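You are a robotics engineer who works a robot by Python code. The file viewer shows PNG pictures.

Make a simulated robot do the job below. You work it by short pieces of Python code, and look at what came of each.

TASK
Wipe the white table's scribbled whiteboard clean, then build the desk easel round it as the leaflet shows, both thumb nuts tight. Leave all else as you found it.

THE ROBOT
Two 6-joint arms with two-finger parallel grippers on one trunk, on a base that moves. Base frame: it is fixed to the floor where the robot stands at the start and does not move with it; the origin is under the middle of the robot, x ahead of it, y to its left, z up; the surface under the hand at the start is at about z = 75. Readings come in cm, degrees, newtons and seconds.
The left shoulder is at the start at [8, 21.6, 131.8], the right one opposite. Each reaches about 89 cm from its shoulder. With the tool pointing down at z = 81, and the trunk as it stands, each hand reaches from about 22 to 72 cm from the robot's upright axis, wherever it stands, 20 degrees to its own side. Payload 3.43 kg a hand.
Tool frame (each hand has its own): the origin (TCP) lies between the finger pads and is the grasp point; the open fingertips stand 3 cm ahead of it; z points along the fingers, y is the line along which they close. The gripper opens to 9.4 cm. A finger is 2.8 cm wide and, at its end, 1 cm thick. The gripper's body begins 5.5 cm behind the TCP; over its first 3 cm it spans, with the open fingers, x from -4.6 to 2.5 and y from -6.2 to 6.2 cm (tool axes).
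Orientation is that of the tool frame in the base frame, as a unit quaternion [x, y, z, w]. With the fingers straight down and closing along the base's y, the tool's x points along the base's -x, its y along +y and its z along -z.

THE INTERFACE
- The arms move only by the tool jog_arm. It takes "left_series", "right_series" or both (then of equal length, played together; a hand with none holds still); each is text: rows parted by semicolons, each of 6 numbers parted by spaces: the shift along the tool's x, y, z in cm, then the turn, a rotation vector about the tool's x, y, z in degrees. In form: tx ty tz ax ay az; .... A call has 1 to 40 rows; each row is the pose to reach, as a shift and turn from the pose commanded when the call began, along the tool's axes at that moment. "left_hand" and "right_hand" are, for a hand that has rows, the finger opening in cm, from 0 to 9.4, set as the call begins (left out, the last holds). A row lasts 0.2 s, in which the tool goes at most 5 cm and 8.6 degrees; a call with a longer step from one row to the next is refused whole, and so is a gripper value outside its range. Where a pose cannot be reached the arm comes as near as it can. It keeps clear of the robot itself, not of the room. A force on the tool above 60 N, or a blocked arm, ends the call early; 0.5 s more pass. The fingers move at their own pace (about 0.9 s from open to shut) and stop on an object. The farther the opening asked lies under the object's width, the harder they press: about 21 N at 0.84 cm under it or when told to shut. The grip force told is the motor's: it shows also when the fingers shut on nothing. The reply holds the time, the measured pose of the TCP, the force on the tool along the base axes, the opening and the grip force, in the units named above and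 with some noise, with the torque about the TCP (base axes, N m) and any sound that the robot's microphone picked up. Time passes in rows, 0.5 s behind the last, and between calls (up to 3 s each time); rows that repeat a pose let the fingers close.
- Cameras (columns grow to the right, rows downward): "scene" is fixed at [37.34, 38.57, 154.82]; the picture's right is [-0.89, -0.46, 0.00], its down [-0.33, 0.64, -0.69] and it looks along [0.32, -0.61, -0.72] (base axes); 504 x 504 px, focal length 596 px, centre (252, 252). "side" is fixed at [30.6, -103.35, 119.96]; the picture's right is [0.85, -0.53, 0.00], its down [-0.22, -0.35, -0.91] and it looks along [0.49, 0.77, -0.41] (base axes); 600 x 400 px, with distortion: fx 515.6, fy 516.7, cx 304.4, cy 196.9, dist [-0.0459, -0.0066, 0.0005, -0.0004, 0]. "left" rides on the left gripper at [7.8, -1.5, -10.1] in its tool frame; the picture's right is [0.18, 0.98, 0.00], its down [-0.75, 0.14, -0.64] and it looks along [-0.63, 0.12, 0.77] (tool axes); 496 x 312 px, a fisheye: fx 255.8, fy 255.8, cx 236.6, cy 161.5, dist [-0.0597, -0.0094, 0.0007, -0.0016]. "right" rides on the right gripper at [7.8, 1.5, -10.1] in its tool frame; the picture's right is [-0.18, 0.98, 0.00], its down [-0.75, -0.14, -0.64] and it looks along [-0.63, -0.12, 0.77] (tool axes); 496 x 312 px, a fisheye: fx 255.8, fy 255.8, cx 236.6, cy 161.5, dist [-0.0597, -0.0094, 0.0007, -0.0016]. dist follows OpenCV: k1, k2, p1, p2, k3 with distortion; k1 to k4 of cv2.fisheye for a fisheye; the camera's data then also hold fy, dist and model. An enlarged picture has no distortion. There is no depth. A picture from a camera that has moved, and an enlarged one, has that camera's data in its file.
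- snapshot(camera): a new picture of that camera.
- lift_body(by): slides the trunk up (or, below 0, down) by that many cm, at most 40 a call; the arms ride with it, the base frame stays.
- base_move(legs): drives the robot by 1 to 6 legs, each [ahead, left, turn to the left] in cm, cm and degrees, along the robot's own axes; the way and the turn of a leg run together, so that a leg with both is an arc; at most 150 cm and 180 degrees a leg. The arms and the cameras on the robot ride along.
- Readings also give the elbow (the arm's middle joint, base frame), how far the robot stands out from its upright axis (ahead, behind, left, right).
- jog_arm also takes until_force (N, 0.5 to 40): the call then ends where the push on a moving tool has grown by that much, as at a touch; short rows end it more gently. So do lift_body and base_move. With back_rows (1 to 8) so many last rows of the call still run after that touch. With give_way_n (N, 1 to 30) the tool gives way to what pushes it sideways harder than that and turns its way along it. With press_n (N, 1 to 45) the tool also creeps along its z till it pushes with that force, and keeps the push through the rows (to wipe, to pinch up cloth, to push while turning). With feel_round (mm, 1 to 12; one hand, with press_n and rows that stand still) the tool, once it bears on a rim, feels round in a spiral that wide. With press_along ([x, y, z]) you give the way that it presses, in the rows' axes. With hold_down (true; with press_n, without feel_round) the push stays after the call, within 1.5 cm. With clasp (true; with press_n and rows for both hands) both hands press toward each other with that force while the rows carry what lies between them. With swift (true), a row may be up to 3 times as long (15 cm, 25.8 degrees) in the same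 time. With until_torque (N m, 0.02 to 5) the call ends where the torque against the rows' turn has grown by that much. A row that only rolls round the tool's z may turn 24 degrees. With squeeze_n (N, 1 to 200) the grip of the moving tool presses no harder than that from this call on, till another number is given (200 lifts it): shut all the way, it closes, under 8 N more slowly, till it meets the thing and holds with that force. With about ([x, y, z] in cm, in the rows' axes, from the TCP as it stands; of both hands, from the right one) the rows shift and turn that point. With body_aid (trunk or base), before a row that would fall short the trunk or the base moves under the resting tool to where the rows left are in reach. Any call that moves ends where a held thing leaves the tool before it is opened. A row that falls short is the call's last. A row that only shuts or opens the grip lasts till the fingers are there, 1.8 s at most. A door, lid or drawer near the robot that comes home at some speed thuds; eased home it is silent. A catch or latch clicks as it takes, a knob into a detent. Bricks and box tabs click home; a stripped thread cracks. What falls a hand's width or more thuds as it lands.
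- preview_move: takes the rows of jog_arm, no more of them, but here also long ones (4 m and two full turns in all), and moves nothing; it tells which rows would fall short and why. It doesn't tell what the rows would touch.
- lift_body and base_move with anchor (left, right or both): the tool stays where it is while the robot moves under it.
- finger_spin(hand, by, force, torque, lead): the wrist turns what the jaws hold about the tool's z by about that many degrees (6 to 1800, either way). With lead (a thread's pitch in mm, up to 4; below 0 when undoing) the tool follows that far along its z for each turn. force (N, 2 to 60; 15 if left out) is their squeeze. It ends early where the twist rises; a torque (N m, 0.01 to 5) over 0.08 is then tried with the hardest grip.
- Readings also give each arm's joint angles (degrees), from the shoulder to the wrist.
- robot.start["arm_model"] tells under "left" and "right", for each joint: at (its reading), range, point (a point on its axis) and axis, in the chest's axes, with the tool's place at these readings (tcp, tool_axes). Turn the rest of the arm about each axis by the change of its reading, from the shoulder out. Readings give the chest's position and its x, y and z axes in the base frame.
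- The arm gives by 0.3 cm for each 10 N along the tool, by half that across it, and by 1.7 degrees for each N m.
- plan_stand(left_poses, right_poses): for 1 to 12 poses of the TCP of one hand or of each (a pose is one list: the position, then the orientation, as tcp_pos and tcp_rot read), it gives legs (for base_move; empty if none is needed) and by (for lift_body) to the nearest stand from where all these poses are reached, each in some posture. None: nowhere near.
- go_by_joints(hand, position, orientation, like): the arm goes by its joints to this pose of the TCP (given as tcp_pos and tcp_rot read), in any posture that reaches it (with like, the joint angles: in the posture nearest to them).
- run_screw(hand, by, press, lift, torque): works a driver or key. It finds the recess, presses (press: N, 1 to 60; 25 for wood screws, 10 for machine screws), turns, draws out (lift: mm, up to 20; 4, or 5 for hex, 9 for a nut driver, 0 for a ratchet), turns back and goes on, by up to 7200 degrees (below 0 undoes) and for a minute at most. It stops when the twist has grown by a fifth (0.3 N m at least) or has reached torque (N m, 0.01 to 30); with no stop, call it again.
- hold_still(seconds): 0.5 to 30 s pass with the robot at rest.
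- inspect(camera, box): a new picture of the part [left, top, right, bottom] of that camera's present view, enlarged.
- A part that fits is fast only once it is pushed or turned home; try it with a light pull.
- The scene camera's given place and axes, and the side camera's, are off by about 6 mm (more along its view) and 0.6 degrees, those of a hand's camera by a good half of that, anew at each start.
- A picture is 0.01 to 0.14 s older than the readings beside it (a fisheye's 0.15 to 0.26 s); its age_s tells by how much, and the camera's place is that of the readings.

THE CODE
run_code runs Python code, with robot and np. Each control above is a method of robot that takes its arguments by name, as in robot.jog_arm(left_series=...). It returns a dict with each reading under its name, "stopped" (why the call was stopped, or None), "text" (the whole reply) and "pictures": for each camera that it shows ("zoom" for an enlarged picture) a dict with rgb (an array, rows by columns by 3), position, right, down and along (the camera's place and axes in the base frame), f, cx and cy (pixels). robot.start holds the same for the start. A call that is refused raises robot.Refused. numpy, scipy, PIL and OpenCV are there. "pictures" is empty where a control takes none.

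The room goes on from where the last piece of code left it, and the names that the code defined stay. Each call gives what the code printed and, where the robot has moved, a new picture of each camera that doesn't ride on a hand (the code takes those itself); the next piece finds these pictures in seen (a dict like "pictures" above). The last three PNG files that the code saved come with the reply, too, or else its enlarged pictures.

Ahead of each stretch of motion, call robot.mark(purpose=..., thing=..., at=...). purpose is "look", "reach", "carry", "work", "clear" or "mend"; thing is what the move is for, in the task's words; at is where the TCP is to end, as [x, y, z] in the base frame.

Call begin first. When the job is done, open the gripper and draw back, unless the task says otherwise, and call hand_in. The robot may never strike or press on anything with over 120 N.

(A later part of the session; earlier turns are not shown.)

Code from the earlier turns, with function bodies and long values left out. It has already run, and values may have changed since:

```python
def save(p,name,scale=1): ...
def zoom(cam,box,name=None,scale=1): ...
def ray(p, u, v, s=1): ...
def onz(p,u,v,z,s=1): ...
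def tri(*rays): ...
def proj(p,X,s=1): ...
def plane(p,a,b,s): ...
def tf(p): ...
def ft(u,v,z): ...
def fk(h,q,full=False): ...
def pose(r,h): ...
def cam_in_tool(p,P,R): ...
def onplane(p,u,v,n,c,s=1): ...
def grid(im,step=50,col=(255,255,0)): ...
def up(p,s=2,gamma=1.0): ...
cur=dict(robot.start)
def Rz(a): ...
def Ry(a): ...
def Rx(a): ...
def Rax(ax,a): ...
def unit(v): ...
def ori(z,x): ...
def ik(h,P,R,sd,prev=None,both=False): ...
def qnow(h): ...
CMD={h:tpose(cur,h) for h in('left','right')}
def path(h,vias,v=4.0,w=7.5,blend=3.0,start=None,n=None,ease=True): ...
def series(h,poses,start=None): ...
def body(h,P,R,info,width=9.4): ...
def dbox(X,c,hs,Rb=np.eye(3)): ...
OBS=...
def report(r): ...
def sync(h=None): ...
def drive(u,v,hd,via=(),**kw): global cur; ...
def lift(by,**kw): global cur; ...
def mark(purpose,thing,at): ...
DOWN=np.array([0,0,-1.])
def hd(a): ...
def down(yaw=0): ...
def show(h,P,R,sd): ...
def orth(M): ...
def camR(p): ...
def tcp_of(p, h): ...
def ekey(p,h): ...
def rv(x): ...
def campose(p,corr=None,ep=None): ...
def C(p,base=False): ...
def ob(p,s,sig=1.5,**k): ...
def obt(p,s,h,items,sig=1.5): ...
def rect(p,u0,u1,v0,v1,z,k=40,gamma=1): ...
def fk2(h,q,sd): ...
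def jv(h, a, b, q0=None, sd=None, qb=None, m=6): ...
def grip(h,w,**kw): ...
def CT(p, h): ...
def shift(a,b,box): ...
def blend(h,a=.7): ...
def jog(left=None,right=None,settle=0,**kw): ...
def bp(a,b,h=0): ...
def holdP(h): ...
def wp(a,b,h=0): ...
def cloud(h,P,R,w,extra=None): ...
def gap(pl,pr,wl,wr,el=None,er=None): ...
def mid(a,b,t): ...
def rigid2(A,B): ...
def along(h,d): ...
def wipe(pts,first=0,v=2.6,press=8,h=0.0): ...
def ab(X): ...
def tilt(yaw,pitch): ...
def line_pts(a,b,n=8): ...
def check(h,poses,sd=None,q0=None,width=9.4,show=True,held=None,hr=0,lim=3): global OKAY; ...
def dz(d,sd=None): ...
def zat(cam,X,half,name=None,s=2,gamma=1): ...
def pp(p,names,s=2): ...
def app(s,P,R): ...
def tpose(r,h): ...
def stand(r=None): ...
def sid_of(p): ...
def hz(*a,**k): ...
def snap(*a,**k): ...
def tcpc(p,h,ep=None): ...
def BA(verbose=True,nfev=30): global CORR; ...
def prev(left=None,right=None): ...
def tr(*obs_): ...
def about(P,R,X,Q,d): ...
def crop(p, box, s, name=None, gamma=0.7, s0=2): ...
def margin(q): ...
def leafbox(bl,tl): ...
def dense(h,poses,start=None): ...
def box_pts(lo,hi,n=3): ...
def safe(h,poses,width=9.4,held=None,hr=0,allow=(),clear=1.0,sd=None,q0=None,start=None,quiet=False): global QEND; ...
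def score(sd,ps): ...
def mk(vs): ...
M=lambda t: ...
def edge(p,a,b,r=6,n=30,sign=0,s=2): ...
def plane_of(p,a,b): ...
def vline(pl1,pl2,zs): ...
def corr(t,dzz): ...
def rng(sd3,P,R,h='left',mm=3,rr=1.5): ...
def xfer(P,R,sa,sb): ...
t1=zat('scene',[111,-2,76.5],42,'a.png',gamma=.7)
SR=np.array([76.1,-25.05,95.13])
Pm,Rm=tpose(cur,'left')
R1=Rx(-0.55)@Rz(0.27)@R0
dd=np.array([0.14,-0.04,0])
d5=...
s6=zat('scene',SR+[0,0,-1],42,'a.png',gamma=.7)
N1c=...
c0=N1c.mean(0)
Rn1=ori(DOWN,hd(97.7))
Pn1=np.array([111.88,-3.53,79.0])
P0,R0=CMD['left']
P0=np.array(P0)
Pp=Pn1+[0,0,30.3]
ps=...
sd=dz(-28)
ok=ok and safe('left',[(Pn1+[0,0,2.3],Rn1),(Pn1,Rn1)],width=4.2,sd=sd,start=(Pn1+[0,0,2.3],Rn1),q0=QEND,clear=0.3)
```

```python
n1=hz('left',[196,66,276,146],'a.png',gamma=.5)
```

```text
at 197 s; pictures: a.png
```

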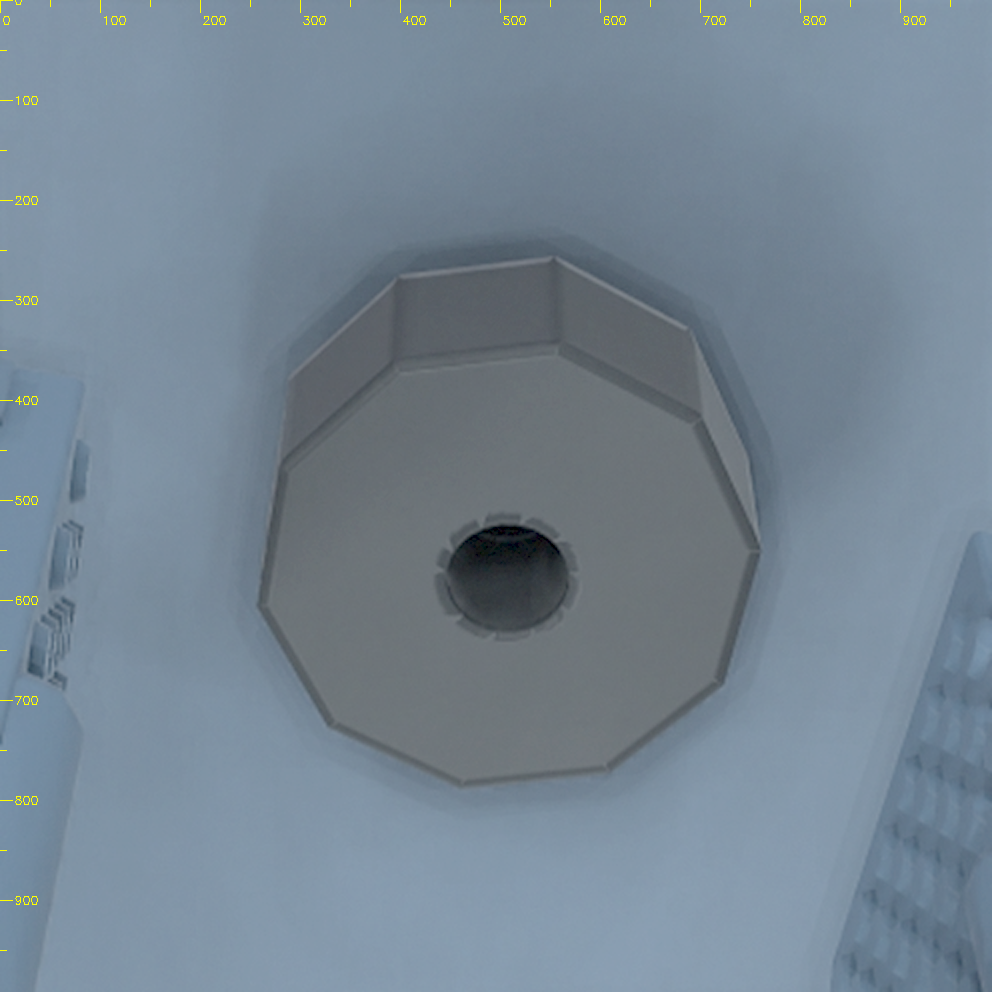

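```python
def nutfit(p,cs,hole,zs):
    ct=CT(p,'left')
    for zz in zs:
        X=np.array([onplane(ct,*q,[0,0,1],zz,2) for q in cs]);c0=X.mean(0)
        print(zz,'c',c0.round(3),'r',np.linalg.norm(X-c0,axis=1).mean().round(3),'ang',(np.degrees(np.arctan2(*(X-c0)[:,[1,0]].T)+np.radians(18))%36-18).mean().round(1) if 0 else np.round((np.degrees(np.arctan2(*(X-c0)[:,[1,0]].T))+18)%36-18,1).mean().round(1),'hole',onplane(ct,*hole,[0,0,1],zz,2).round(3))
cs=[(394,361),(559,343),(701,417),(760,551),(724,685),(610,771),(461,787),(329,726),(259,605),(280,467)]
nutfit(n1,cs,(507,578),(4.3,4.5,4.7))
ct=CT(n1,'left')
for q0,q1 in [((559,343),(554,257)),((394,361),(398,276))]:
    X=onplane(ct,*q0,[0,0,1],4.5,2);print(X.round(2),onplane(ct,*q1,[1,0,0],X[0],2).round(2))
print(onz(C(n1),507,578,77.1,2),tpose(cur,'left')[0])
```

```text
4.3 c [-0.01  0.13  4.3 ] r 1.388 ang 0.5 hole [-0.01  0.13  4.3 ]
4.5 c [-0.12  0.15  4.5 ] r 1.407 ang 0.5 hole [-0.12  0.15  4.5 ]
4.7 c [-0.22  0.17  4.7 ] r 1.426 ang 0.5 hole [-0.23  0.17  4.7 ]
[1.29 0.16 4.5 ] [1.29 0.16 5.61]
[ 1.03 -0.67  4.5 ] [ 1.03 -0.68  5.59]
[112.15  -3.53  77.1 ] [111.98  -3.43  81.65]
at 197 s; pictures: none, as the robot has not moved
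```

```python
Pm,Rm=tpose(cur,'left');P0,R0=CMD['left'];P0=np.array(P0);print(P0,Pm)
Pg=P0+R0@np.array([-0.15,0.155,2.5])
ps=path('left',[(P0+R0@np.array([-0.15,0.155,1.2]),R0),(Pg,R0)],v=0.8,blend=0.5)
r=jog(left=ps,until_force=4,settle=1)
n2=hz('left',[196,76,286,166],'a.png',gamma=.5)
```

```text
[111.98  -3.43  81.65] [111.98  -3.43  81.65]
t 198.9 stopped: None
  left P [111.92  -3.53  79.07] err [-0.24  0.04 -0.08] [-0.1  0.1 -0. ] F [ 0.  -0.6 -0.2] T [ 0.01 -0.02  0.  ] w 4.23 g 0.0 q [ 36.  46.  49.   0. -95. -63.]
  right P [ 43.54 -33.28  86.66] err [-0.   -0.08 -0.15] [0. 0. 0.] F [ 0.3 -0.5  0.5] T [0. 0. 0.] w 9.4 g 0.0 q [  24.    2.   95.   93. -114.    8.]
  stand [ 32.19  10.18 -54.6  122.43] {"left joints allow a turn about the tool's z of": [100.0, -230.0]}
at 199 s; pictures: scene, side, a.png
```

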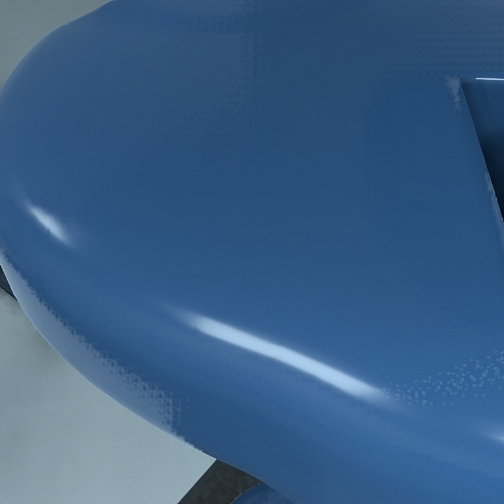

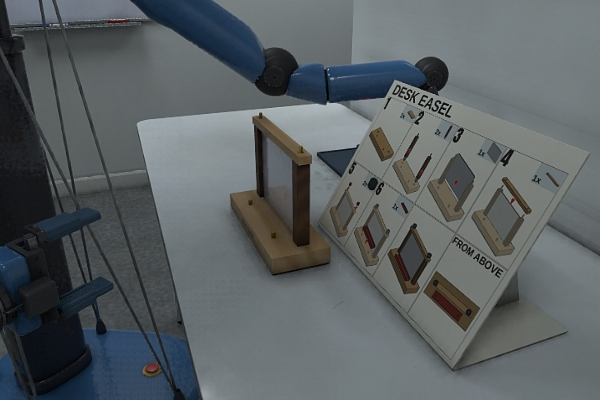

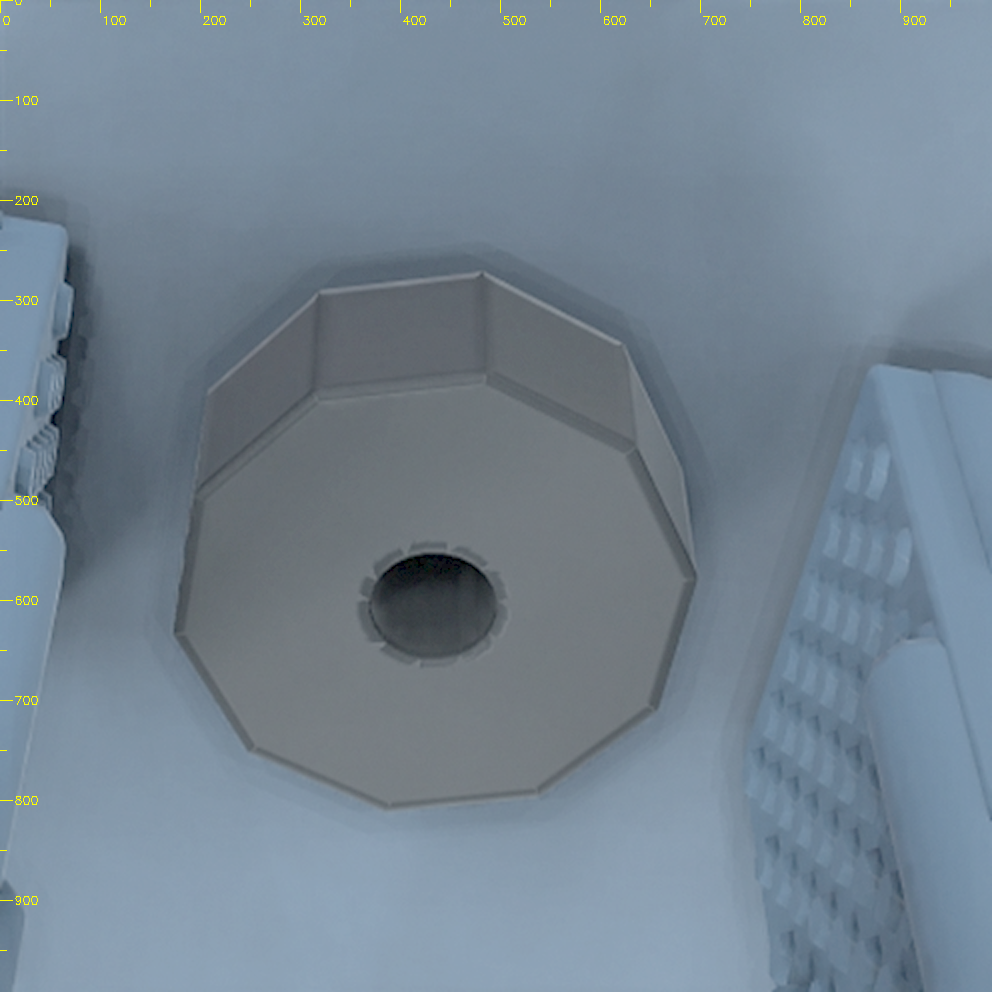

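```python
cs2=[(315,390),(486,372),(636,446),(696,579),(656,710),(539,794),(387,809),(249,750),(175,633),(195,497)]
nutfit(n2,cs2,(433,606),(1.8,1.9,2.0,2.1))
ct=CT(n2,'left');print('finger tip inner corners',onplane(ct,66,226,[0,0,1],3,2).round(2),onplane(ct,870,367,[0,0,1],3,2).round(2))
```

```text
1.8 c [ 0.17 -0.01  1.8 ] r 1.388 ang 0.6 hole [ 0.17 -0.01  1.8 ]
1.9 c [0.11 0.01 1.9 ] r 1.4 ang 0.6 hole [0.11 0.01 1.9 ]
2.0 c [0.05 0.02 2.  ] r 1.411 ang 0.6 hole [0.04 0.02 2.  ]
2.1 c [-0.02  0.03  2.1 ] r 1.423 ang 0.6 hole [-0.02  0.03  2.1 ]
finger tip inner corners [ 1.38 -2.18  3.  ] [1.35 2.2  3.  ]
at 199 s; pictures: none, as the robot has not moved
```

```python
r=grip('left',0)
n3=hz('left',[196,76,286,166],'a.png',gamma=.5)
NUT=np.array([[1.42*np.cos(a),1.42*np.sin(a),z_] for a in np.linspace(0,6.28,11) for z_ in(1.9,3.25)])
Rn=ori(DOWN,hd(100))
Ph=np.array([SR[0]+0.07,SR[1]+0.05,99.2])
sd=dz(28);st=(np.array(CMD['left'][0])+[0,0,28],CMD['left'][1])
vs=[((100,-2.5,103.5),Ry(-2)@Rn1),((84,-8,101),Ry(-2)@Rn1),(Ph+[2,5,1.0],Rn),(Ph,Rn)]
ps=path('left',vs,start=st,v=3.5)
ok=safe('left',ps,width=2.7,held=NUT,sd=sd,start=st,clear=0.7)
```

```text
t 199.8 stopped: None
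  left P [111.96  -3.55  79.07] err [ 0.04 -0.02  0.  ] [ 0.2  0.  -0. ] F [ 1.1 -0.2  0.7] T [0.02 0.   0.01] w 2.69 g 20.9 q [ 36.  47.  49.   0. -95. -63.]
  right P [ 43.55 -33.28  86.65] err [ 0.01  0.   -0.01] [0. 0. 0.] F [0.4 0.2 0.1] T [ 0.   -0.01  0.  ] w 9.4 g 0.0 q [  24.    2.   95.   93. -114.    8.]
  stand [ 32.2   10.17 -54.6  122.43] {'left_mean force': [0.22, -0.02, -0.13], 'right_mean force': [-0.04, 0.31, 0.08], "left joints allow a turn about the tool's z of": [100.0, -230.0]}
left OK rows 16 margin 7.3 reach 3.7 qmin [  -8.    5.   50.   -1. -108.  -63.] qmax [ 36.  46. 104.   0. -96. -18.] qend [  -8.   18.   83.    0. -101.  -18.] 
   near {('held', 'bar'): (1.8, 15), ('fing', 'bar'): (2.1, 15), ('fing', 'studR'): (1.3, 14), ('held', 'studR'): (1.0, 15)}
at 200 s; pictures: scene, side, a.png
```

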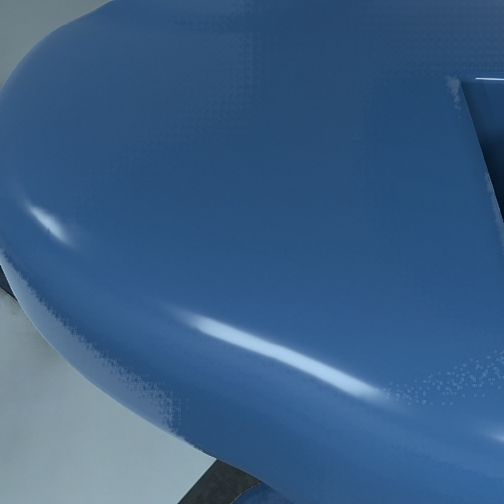

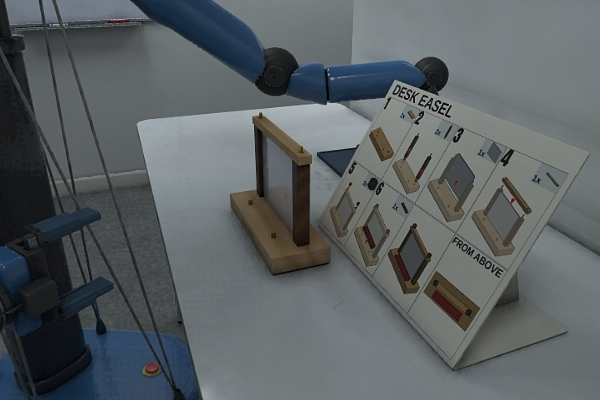

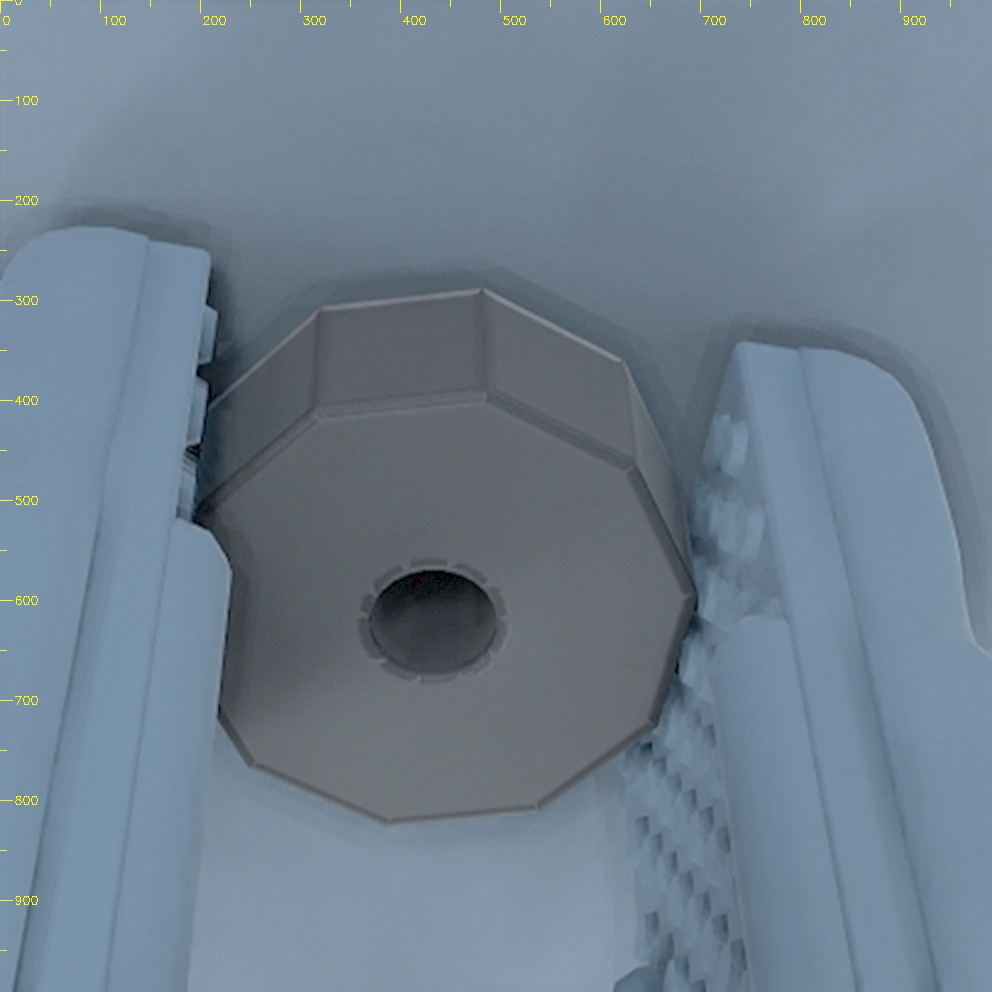

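```python
if ok:
    mark('carry','thumb nut',Ph-[0,0,1])
    r=lift(28)
    ps=path('left',vs,v=3.5)
    if r['left_width']>2.4 and safe('left',ps,width=2.7,held=NUT,clear=0.7) and prev(left=ps):
        r=jog(left=ps,settle=2)
        l5=hz('left',[186,56,306,176],'a.png',gamma=.6)
        d5=zat('side',SR+[0,0,1],33,'b.png',gamma=.6)
        s5=zat('scene',SR+[0,0,1],42,'c.png',gamma=.6)
```

```text
t 203.9 stopped: None
  left P [112.    -3.58 106.95] err [0. 0. 0.] [0. 0. 0.] F [ 0.2 -0.7  0.6] T [-0.   -0.04 -0.02] w 2.69 g 21.0 q [ 36.  47.  49.   0. -96. -63.]
  right P [ 43.51 -33.24 114.62] err [0. 0. 0.] [0. 0. 0.] F [-0.7  0.1  0. ] T [-0.01 -0.02  0.  ] w 9.4 g 0.1 q [  24.    2.   95.   93. -114.    8.]
  stand [ 32.32  10.28 -54.6  150.25] {}
left OK rows 16 margin 7.0 reach 3.7 qmin [  -8.    5.   50.   -1. -108.  -63.] qmax [ 36.  46. 104.   0. -96. -18.] qend [  -8.   18.   84.    0. -102.  -18.] 
   near {('held', 'bar'): (1.8, 15), ('fing', 'bar'): (2.1, 15), ('fing', 'studR'): (1.3, 14), ('held', 'studR'): (1.0, 15)}  
preview: every row is in reach
t 207.7 stopped: None
  left P [ 76.17 -24.96  99.24] err [0.   0.04 0.04] [-0.2 -0.3 -0.1] F [-0.3  0.4  0.5] T [-0.01  0.01  0.02] w 2.69 g 20.7 q [  -8.   18.   84.   -0. -102.  -18.]
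  right P [ 43.7  -33.23 114.61] err [ 0.19  0.01 -0.01] [0. 0. 0.] F [ 0.9  0.1 -0.5] T [-0.04  0.05  0.  ] w 9.4 g 0.1 q [  24.    2.   95.   93. -114.    9.]
  stand [ 32.28  10.32 -54.6  150.25] {'left_mean force': [0.07, -0.03, -0.01], 'right_mean force': [-0.02, 0.47, -0.02], "left joints allow a turn about the tool's z of": [150.0, -190.0]}
at 208 s; pictures: scene, side, a.png, b.png, c.png
```

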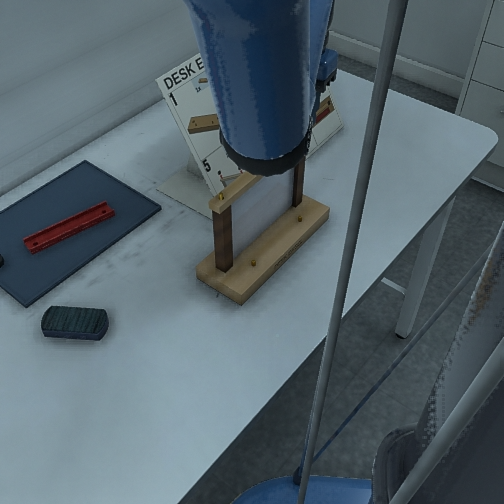

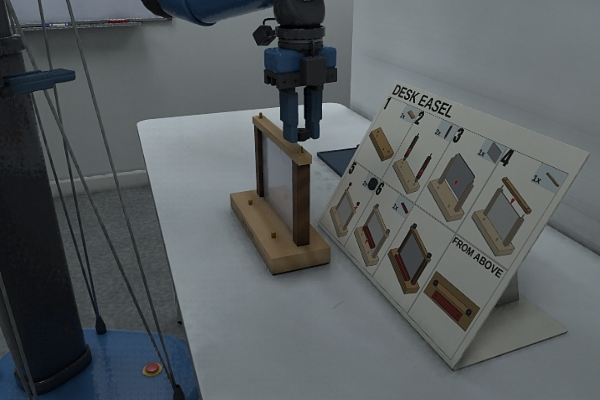

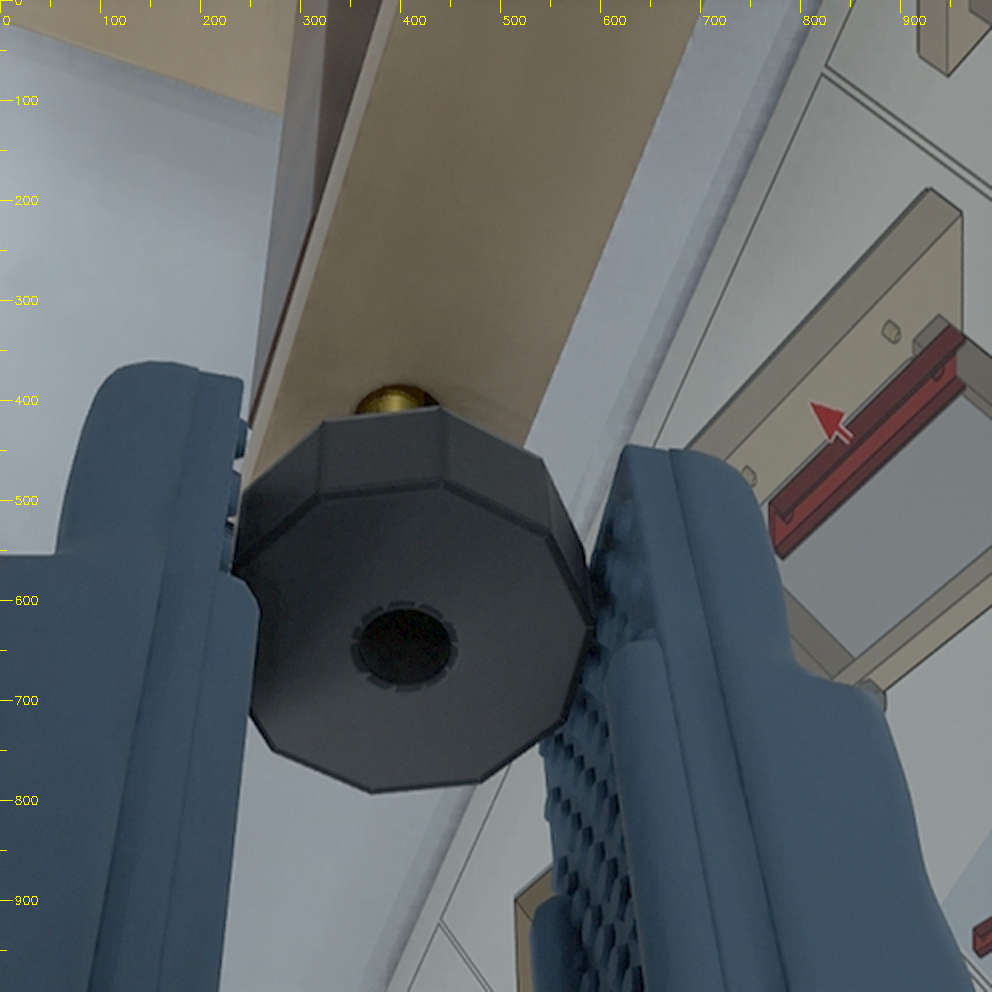

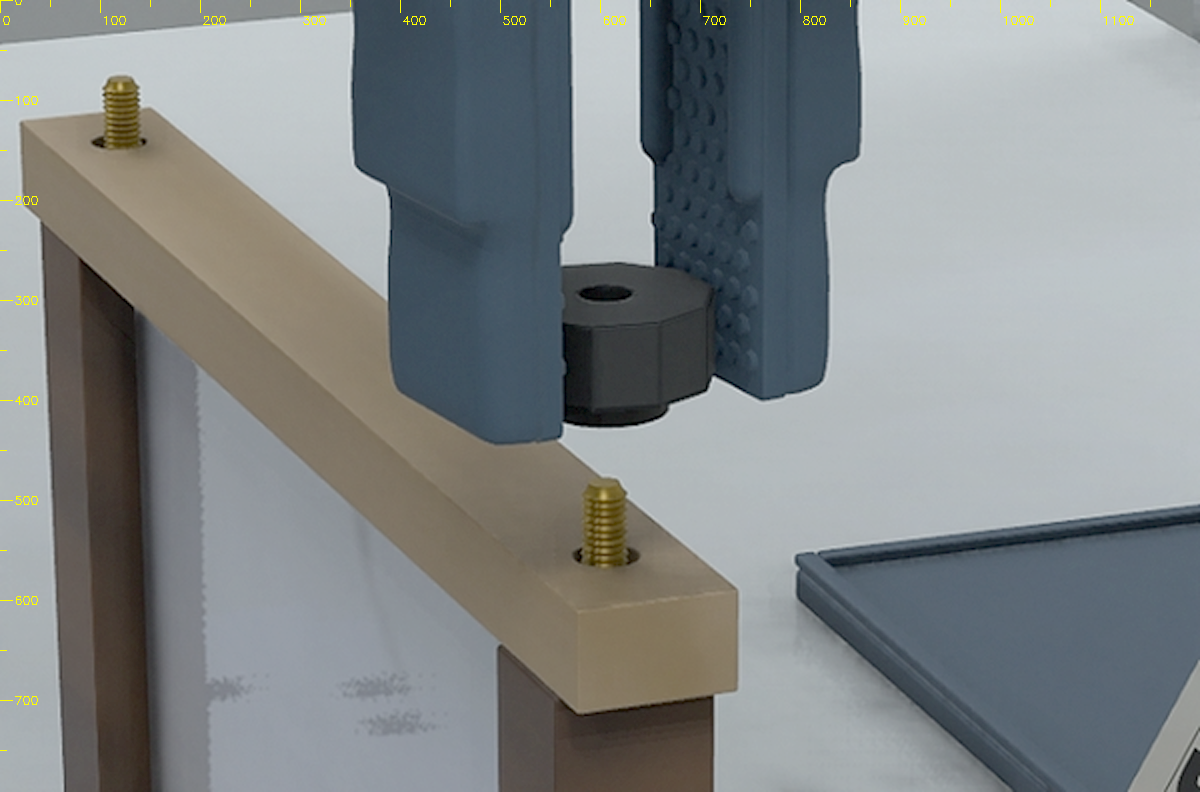

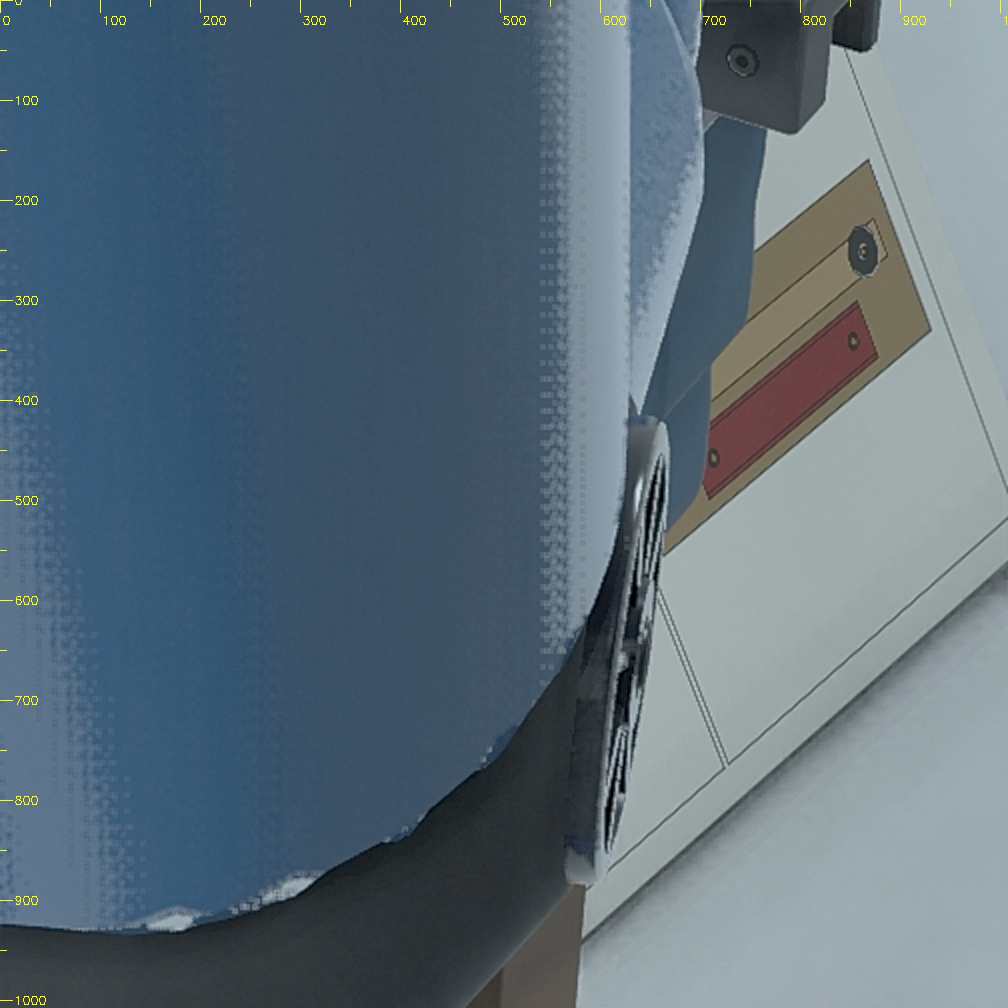

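```python
r5=zat('right',SR+[0,0,1],22,'a.png',gamma=.6)
print('nut top',tr((l5,404,647,2),(d5,606,293,2)))
Pm,Rm=tpose(cur,'left');X=tr((l5,404,647,2),(d5,606,293,2))[0];print('in tool',Rm.T@(X-Pm))
print('stud side px',proj(C(d5),SR,2),' nut-top px if coaxial',[proj(C(d5),SR+[0,0,h_],2).round(1) for h_ in(2.3,2.5,2.7)])
print('bar hole front rim',onz(C(l5),399,384,94.1,2).round(2),'stud base px',proj(C(l5),SR+[0,0,-1.03],2),proj(C(l5),SR+[0,0.3,-1.03],2))
eA=edge(l5,(396,10),(268,420),r=6);eB=edge(l5,(696,10),(528,435),r=6);print(eA,eB)
for zz in(94.1,):print([onz(C(l5),*q,zz,2).round(2) for q in eA[:2]+eB[:2]])
```

```text
nut top (array([ 76.2 , -24.85,  97.56]), [0.02, 0.02])
in tool [0.11 0.03 1.68]
stud side px [603.21 483.39]  nut-top px if coaxial [array([602.2, 308.7]), array([602.1, 293.3]), array([602.1, 277.9])]
bar hole front rim [ 76.02 -24.49  94.1 ] stud base px [385.27 443.07] [397.03 413.44]
(array([395.49,   9.84]), array([269.11, 420.35]), 0.12) (array([700.98,  11.97]), array([528.49, 435.19]), 0.06)
[array([ 74.96, -21.65,  94.1 ]), array([ 75.08, -25.19,  94.1 ]), array([ 77.12, -20.87,  94.1 ]), array([ 77.25, -24.55,  94.1 ])]
at 208 s; pictures: a.png
```

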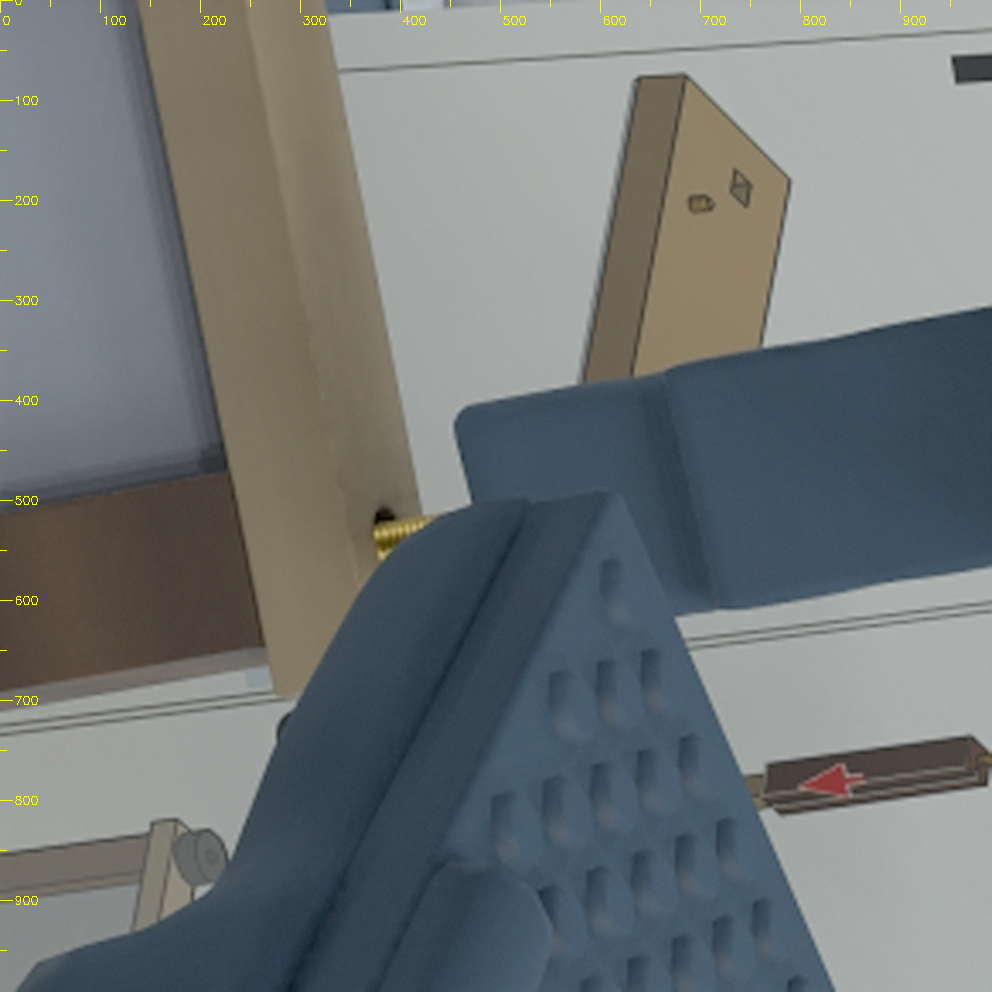

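```python
Hc=tr((s6,510,507,2),(d5,606,556,2));print('hole centre fixed',Hc,'stud',tr((s6,517,447,2),(d5,603,483,2)))
print('bar end corners',onz(C(d5),578,609,94.1,2).round(2),onz(C(d5),737,588,94.1,2).round(2))
l6=hz('left',[215,85,265,125],'a.png',gamma=.6)
```

```text
hole centre fixed (array([ 76.14, -25.  ,  94.13]), [0.01, 0.01]) stud (array([ 76.11, -25.03,  95.13]), [0.0, 0.0])
bar end corners [ 75.2  -26.65  94.1 ] [ 77.33 -26.61  94.1 ]
at 208 s; pictures: a.png
```

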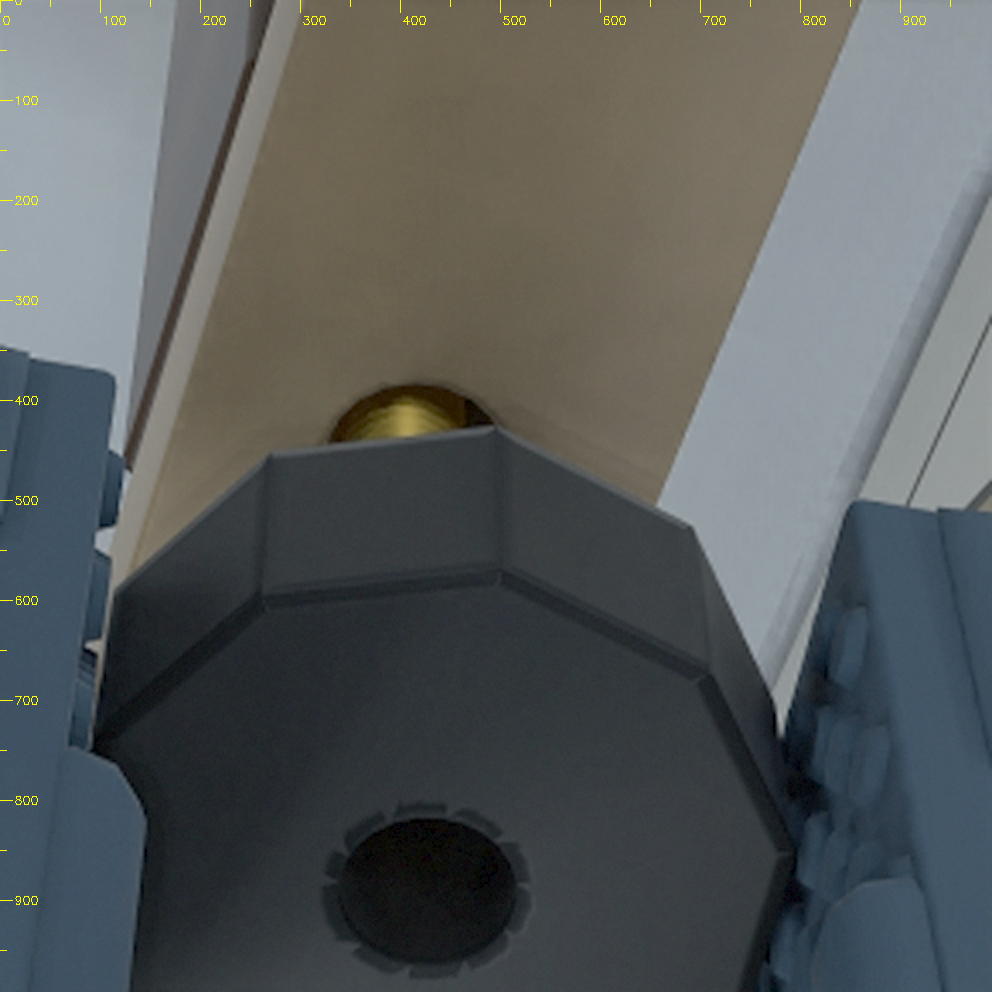

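```python
from scipy.optimize import least_squares
pts=np.array([onz(C(l6),*q,94.13,2) for q in [(329,440),(345,413),(375,392),(415,385),(455,392),(480,408),(492,424)]])
fit=least_squares(lambda c_:np.linalg.norm(pts[:,:2]-c_,axis=1)-0.435,[76.1,-25]);print(fit.x,fit.fun.round(2))
off=np.r_[fit.x-Hc[0][:2],0];print('hand minus fixed',off)
def tri2(c1,q1,c2,q2):
    o1,d1=ray(c1,*q1,2);o2,d2=ray(c2,*q2,2);t=np.linalg.lstsq(np.c_[d1,-d2],o2-o1,rcond=None)[0]
    return (o1+d1*t[0]+o2+d2*t[1])/2,np.linalg.norm(o1+d1*t[0]-o2-d2*t[1])
c6=C(l6);c6['position']=c6['position']-off
Xn,e=tri2(c6,(427,890),C(d5),(606,293));print('nut top',Xn,e,'need',(np.array([76.105,-25.04,0])-Xn)[:2])
print('tool axis',Rm[:,2].round(4),'post axis',unit(SR-np.array([76.07,-25.1,78.4])).round(4))
```

```text
[ 76.17 -24.89] [-0.01  0.    0.01  0.    0.   -0.   -0.01]
hand minus fixed [0.03 0.11 0.  ]
nut top [ 76.17 -24.94  97.59] 0.04840810177980881 need [-0.06 -0.1 ]
tool axis [ 0.01 -0.   -1.  ] post axis [0. 0. 1.]
at 208 s; pictures: none, as the robot has not moved
```

```python
P0,R0=CMD['left'];P0=np.array(P0);print(P0,Pm)
dd=np.array([-0.06,-0.09,0])+(Pm-P0)*[0.5,0.5,0]
ps=[(P0+dd+[0,0,-h_],R0) for h_ in (0.2,0.45,0.65,0.8,0.92,1.04,1.16,1.28,1.4,1.52)]
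mark('work','thumb nut',P0-[0,0,2.0])
r=jog(left=ps,until_force=2.5)
l5=hz('left',[186,56,306,176],'a.png',gamma=.6)
d5=zat('side',SR+[0,0,1],33,'b.png',gamma=.6)
```

```text
[ 76.17 -24.97  99.23] [ 76.17 -24.96  99.24]
t 210.4 stopped: stopped in row 10 (left hand): the force on the tool changed by as much as was asked; the commanded pose now lies on the row's line, as far along as the tool got
  left P [ 76.14 -25.18  97.82] err [ 0.03 -0.13  0.11] [ 0.2 -0.1 -0. ] F [-0.1  0.5  0.3] T [0.04 0.05 0.01] w 2.69 g 21.4 q [ -8.  18.  81.  -0. -99. -18.]
  right P [ 43.71 -33.25 114.6 ] err [ 0.06 -0.02 -0.01] [0. 0. 0.] F [ 0.7 -0.6  0.3] T [-0.04  0.04  0.  ] w 9.4 g 0.1 q [  24.    2.   95.   93. -114.    9.]
  stand [ 32.28  10.29 -54.6  150.25] {"left joints allow a turn about the tool's z of": [150.0, -190.0], 'stopped in row 10 (left hand)': "the force on the tool changed by as much as was asked; the commanded pose now lies on the row's line, as far along as the tool got"}
at 210 s; pictures: scene, side, a.png, b.png
```

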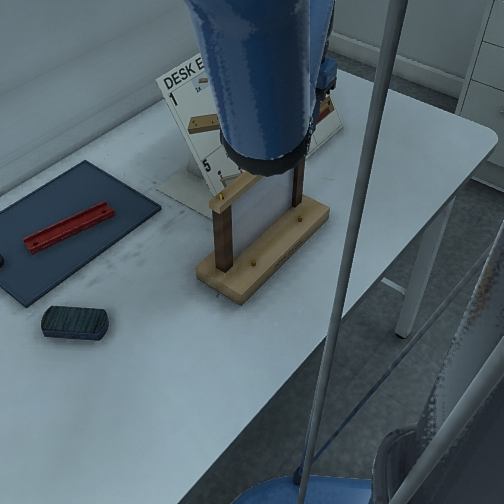

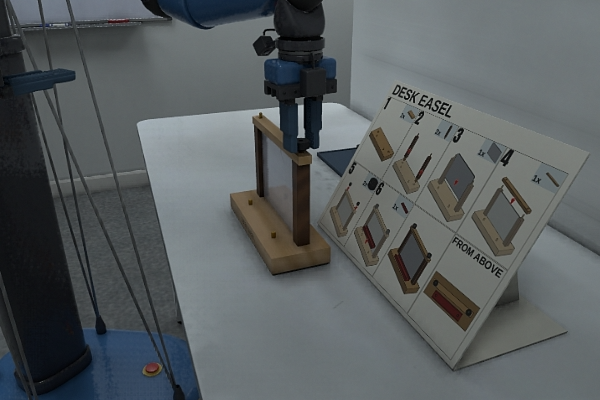

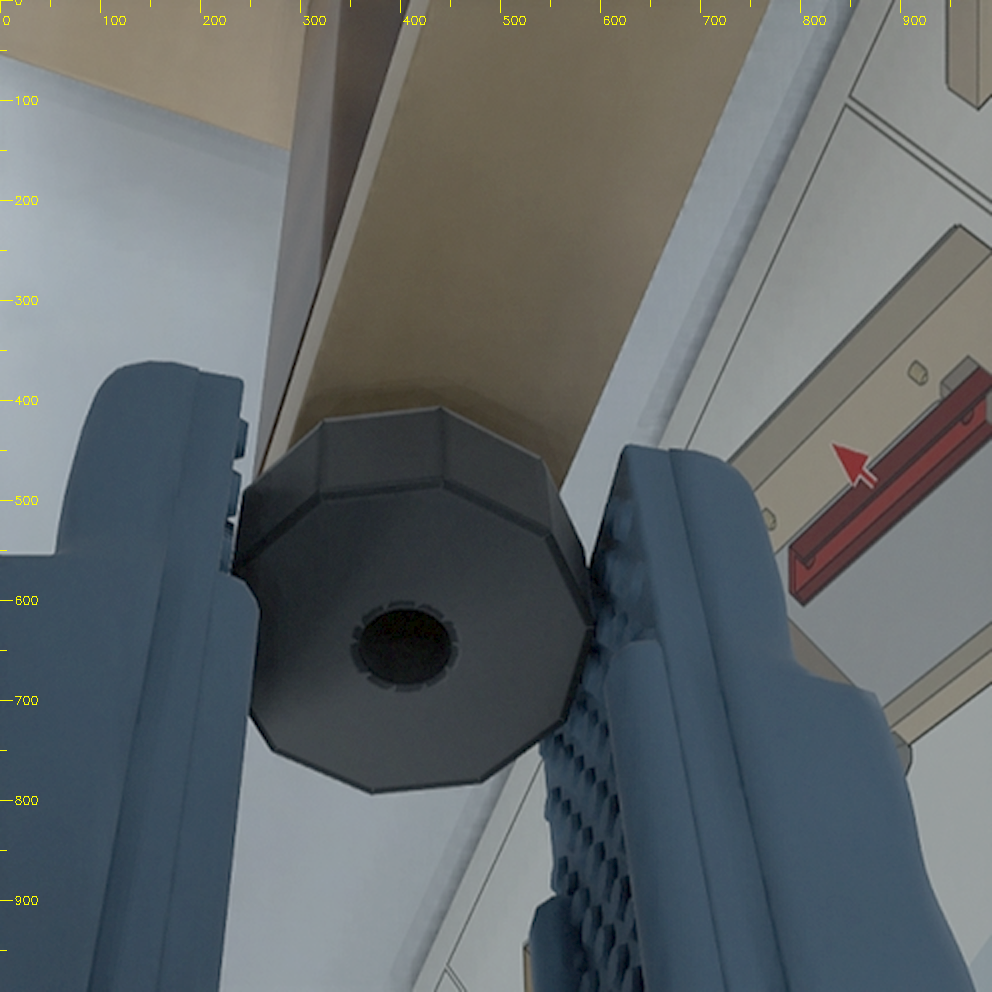

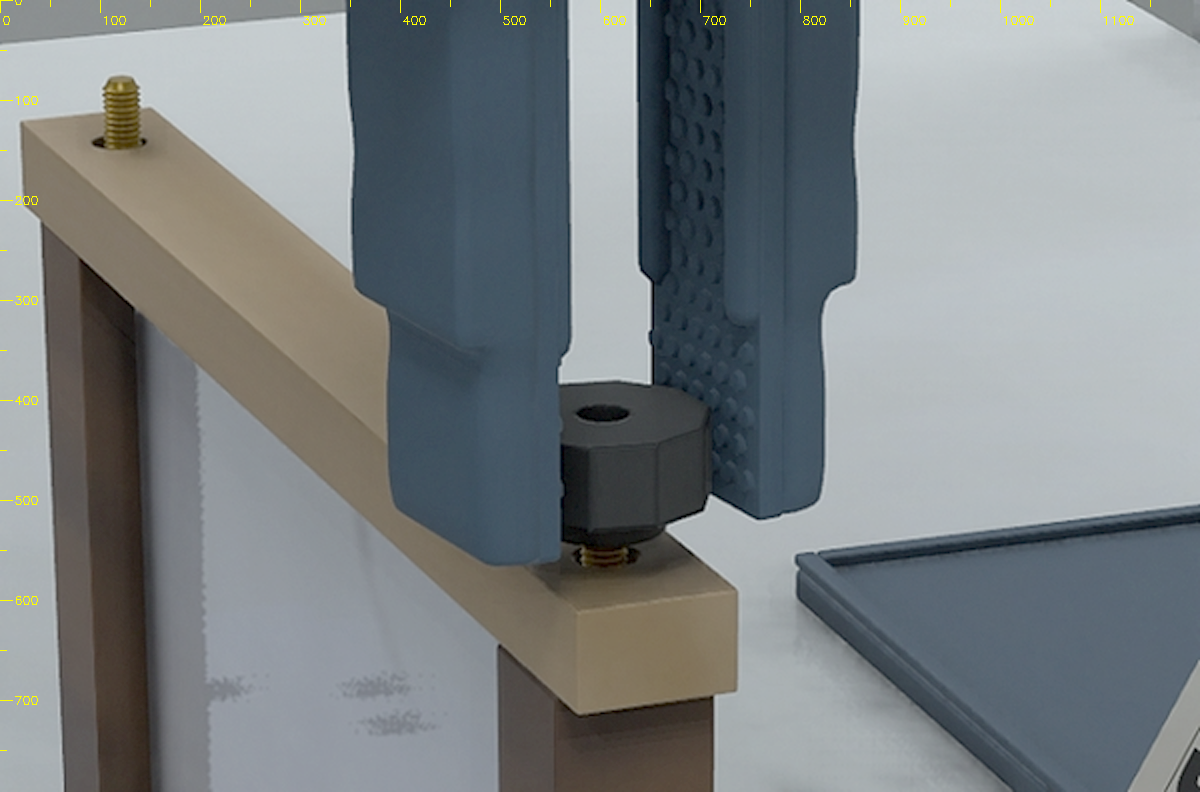

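```python
def spin(by,**kw):
    global cur
    cur=robot.finger_spin(hand='left',by=by,**kw);sync();report(cur)
    print([l for l in cur['text'].split('\n') if not l.startswith(('left_','right_','chest','robot x','stands','trunk','time'))]);return cur
r=spin(360,lead=1.0,force=12)
l5=hz('left',[186,56,306,176],'a.png',gamma=.6)
d5=zat('side',SR+[0,0,1],33,'b.png',gamma=.6)
```

```text
t 237.3 stopped: None
  left P [ 76.16 -25.12  97.66] err [0. 0. 0.] [0. 0. 0.] F [-0.1  0.5  0.3] T [ 0.01 -0.01 -0.01] w 4.21 g 0.0 q [ -8.  18.  81.   0. -99. -18.]
  right P [ 43.71 -33.26 114.6 ] err [0. 0. 0.] [0. 0. 0.] F [ 0.  -0.2  0. ] T [ 0.   -0.01 -0.01] w 9.4 g 0.0 q [  24.    2.   95.   93. -114.    9.]
  stand [ 32.29  10.28 -54.6  150.25] {'left_mean force': [0.24, 0.05, 0.18], 'right_mean force': [0.07, 0.03, 0.11], 'fingers rolled': 360.0, 'strokes': 4}
['fingers rolled: 360.0', 'strokes: 4']
at 237 s; pictures: scene, side, a.png, b.png
```

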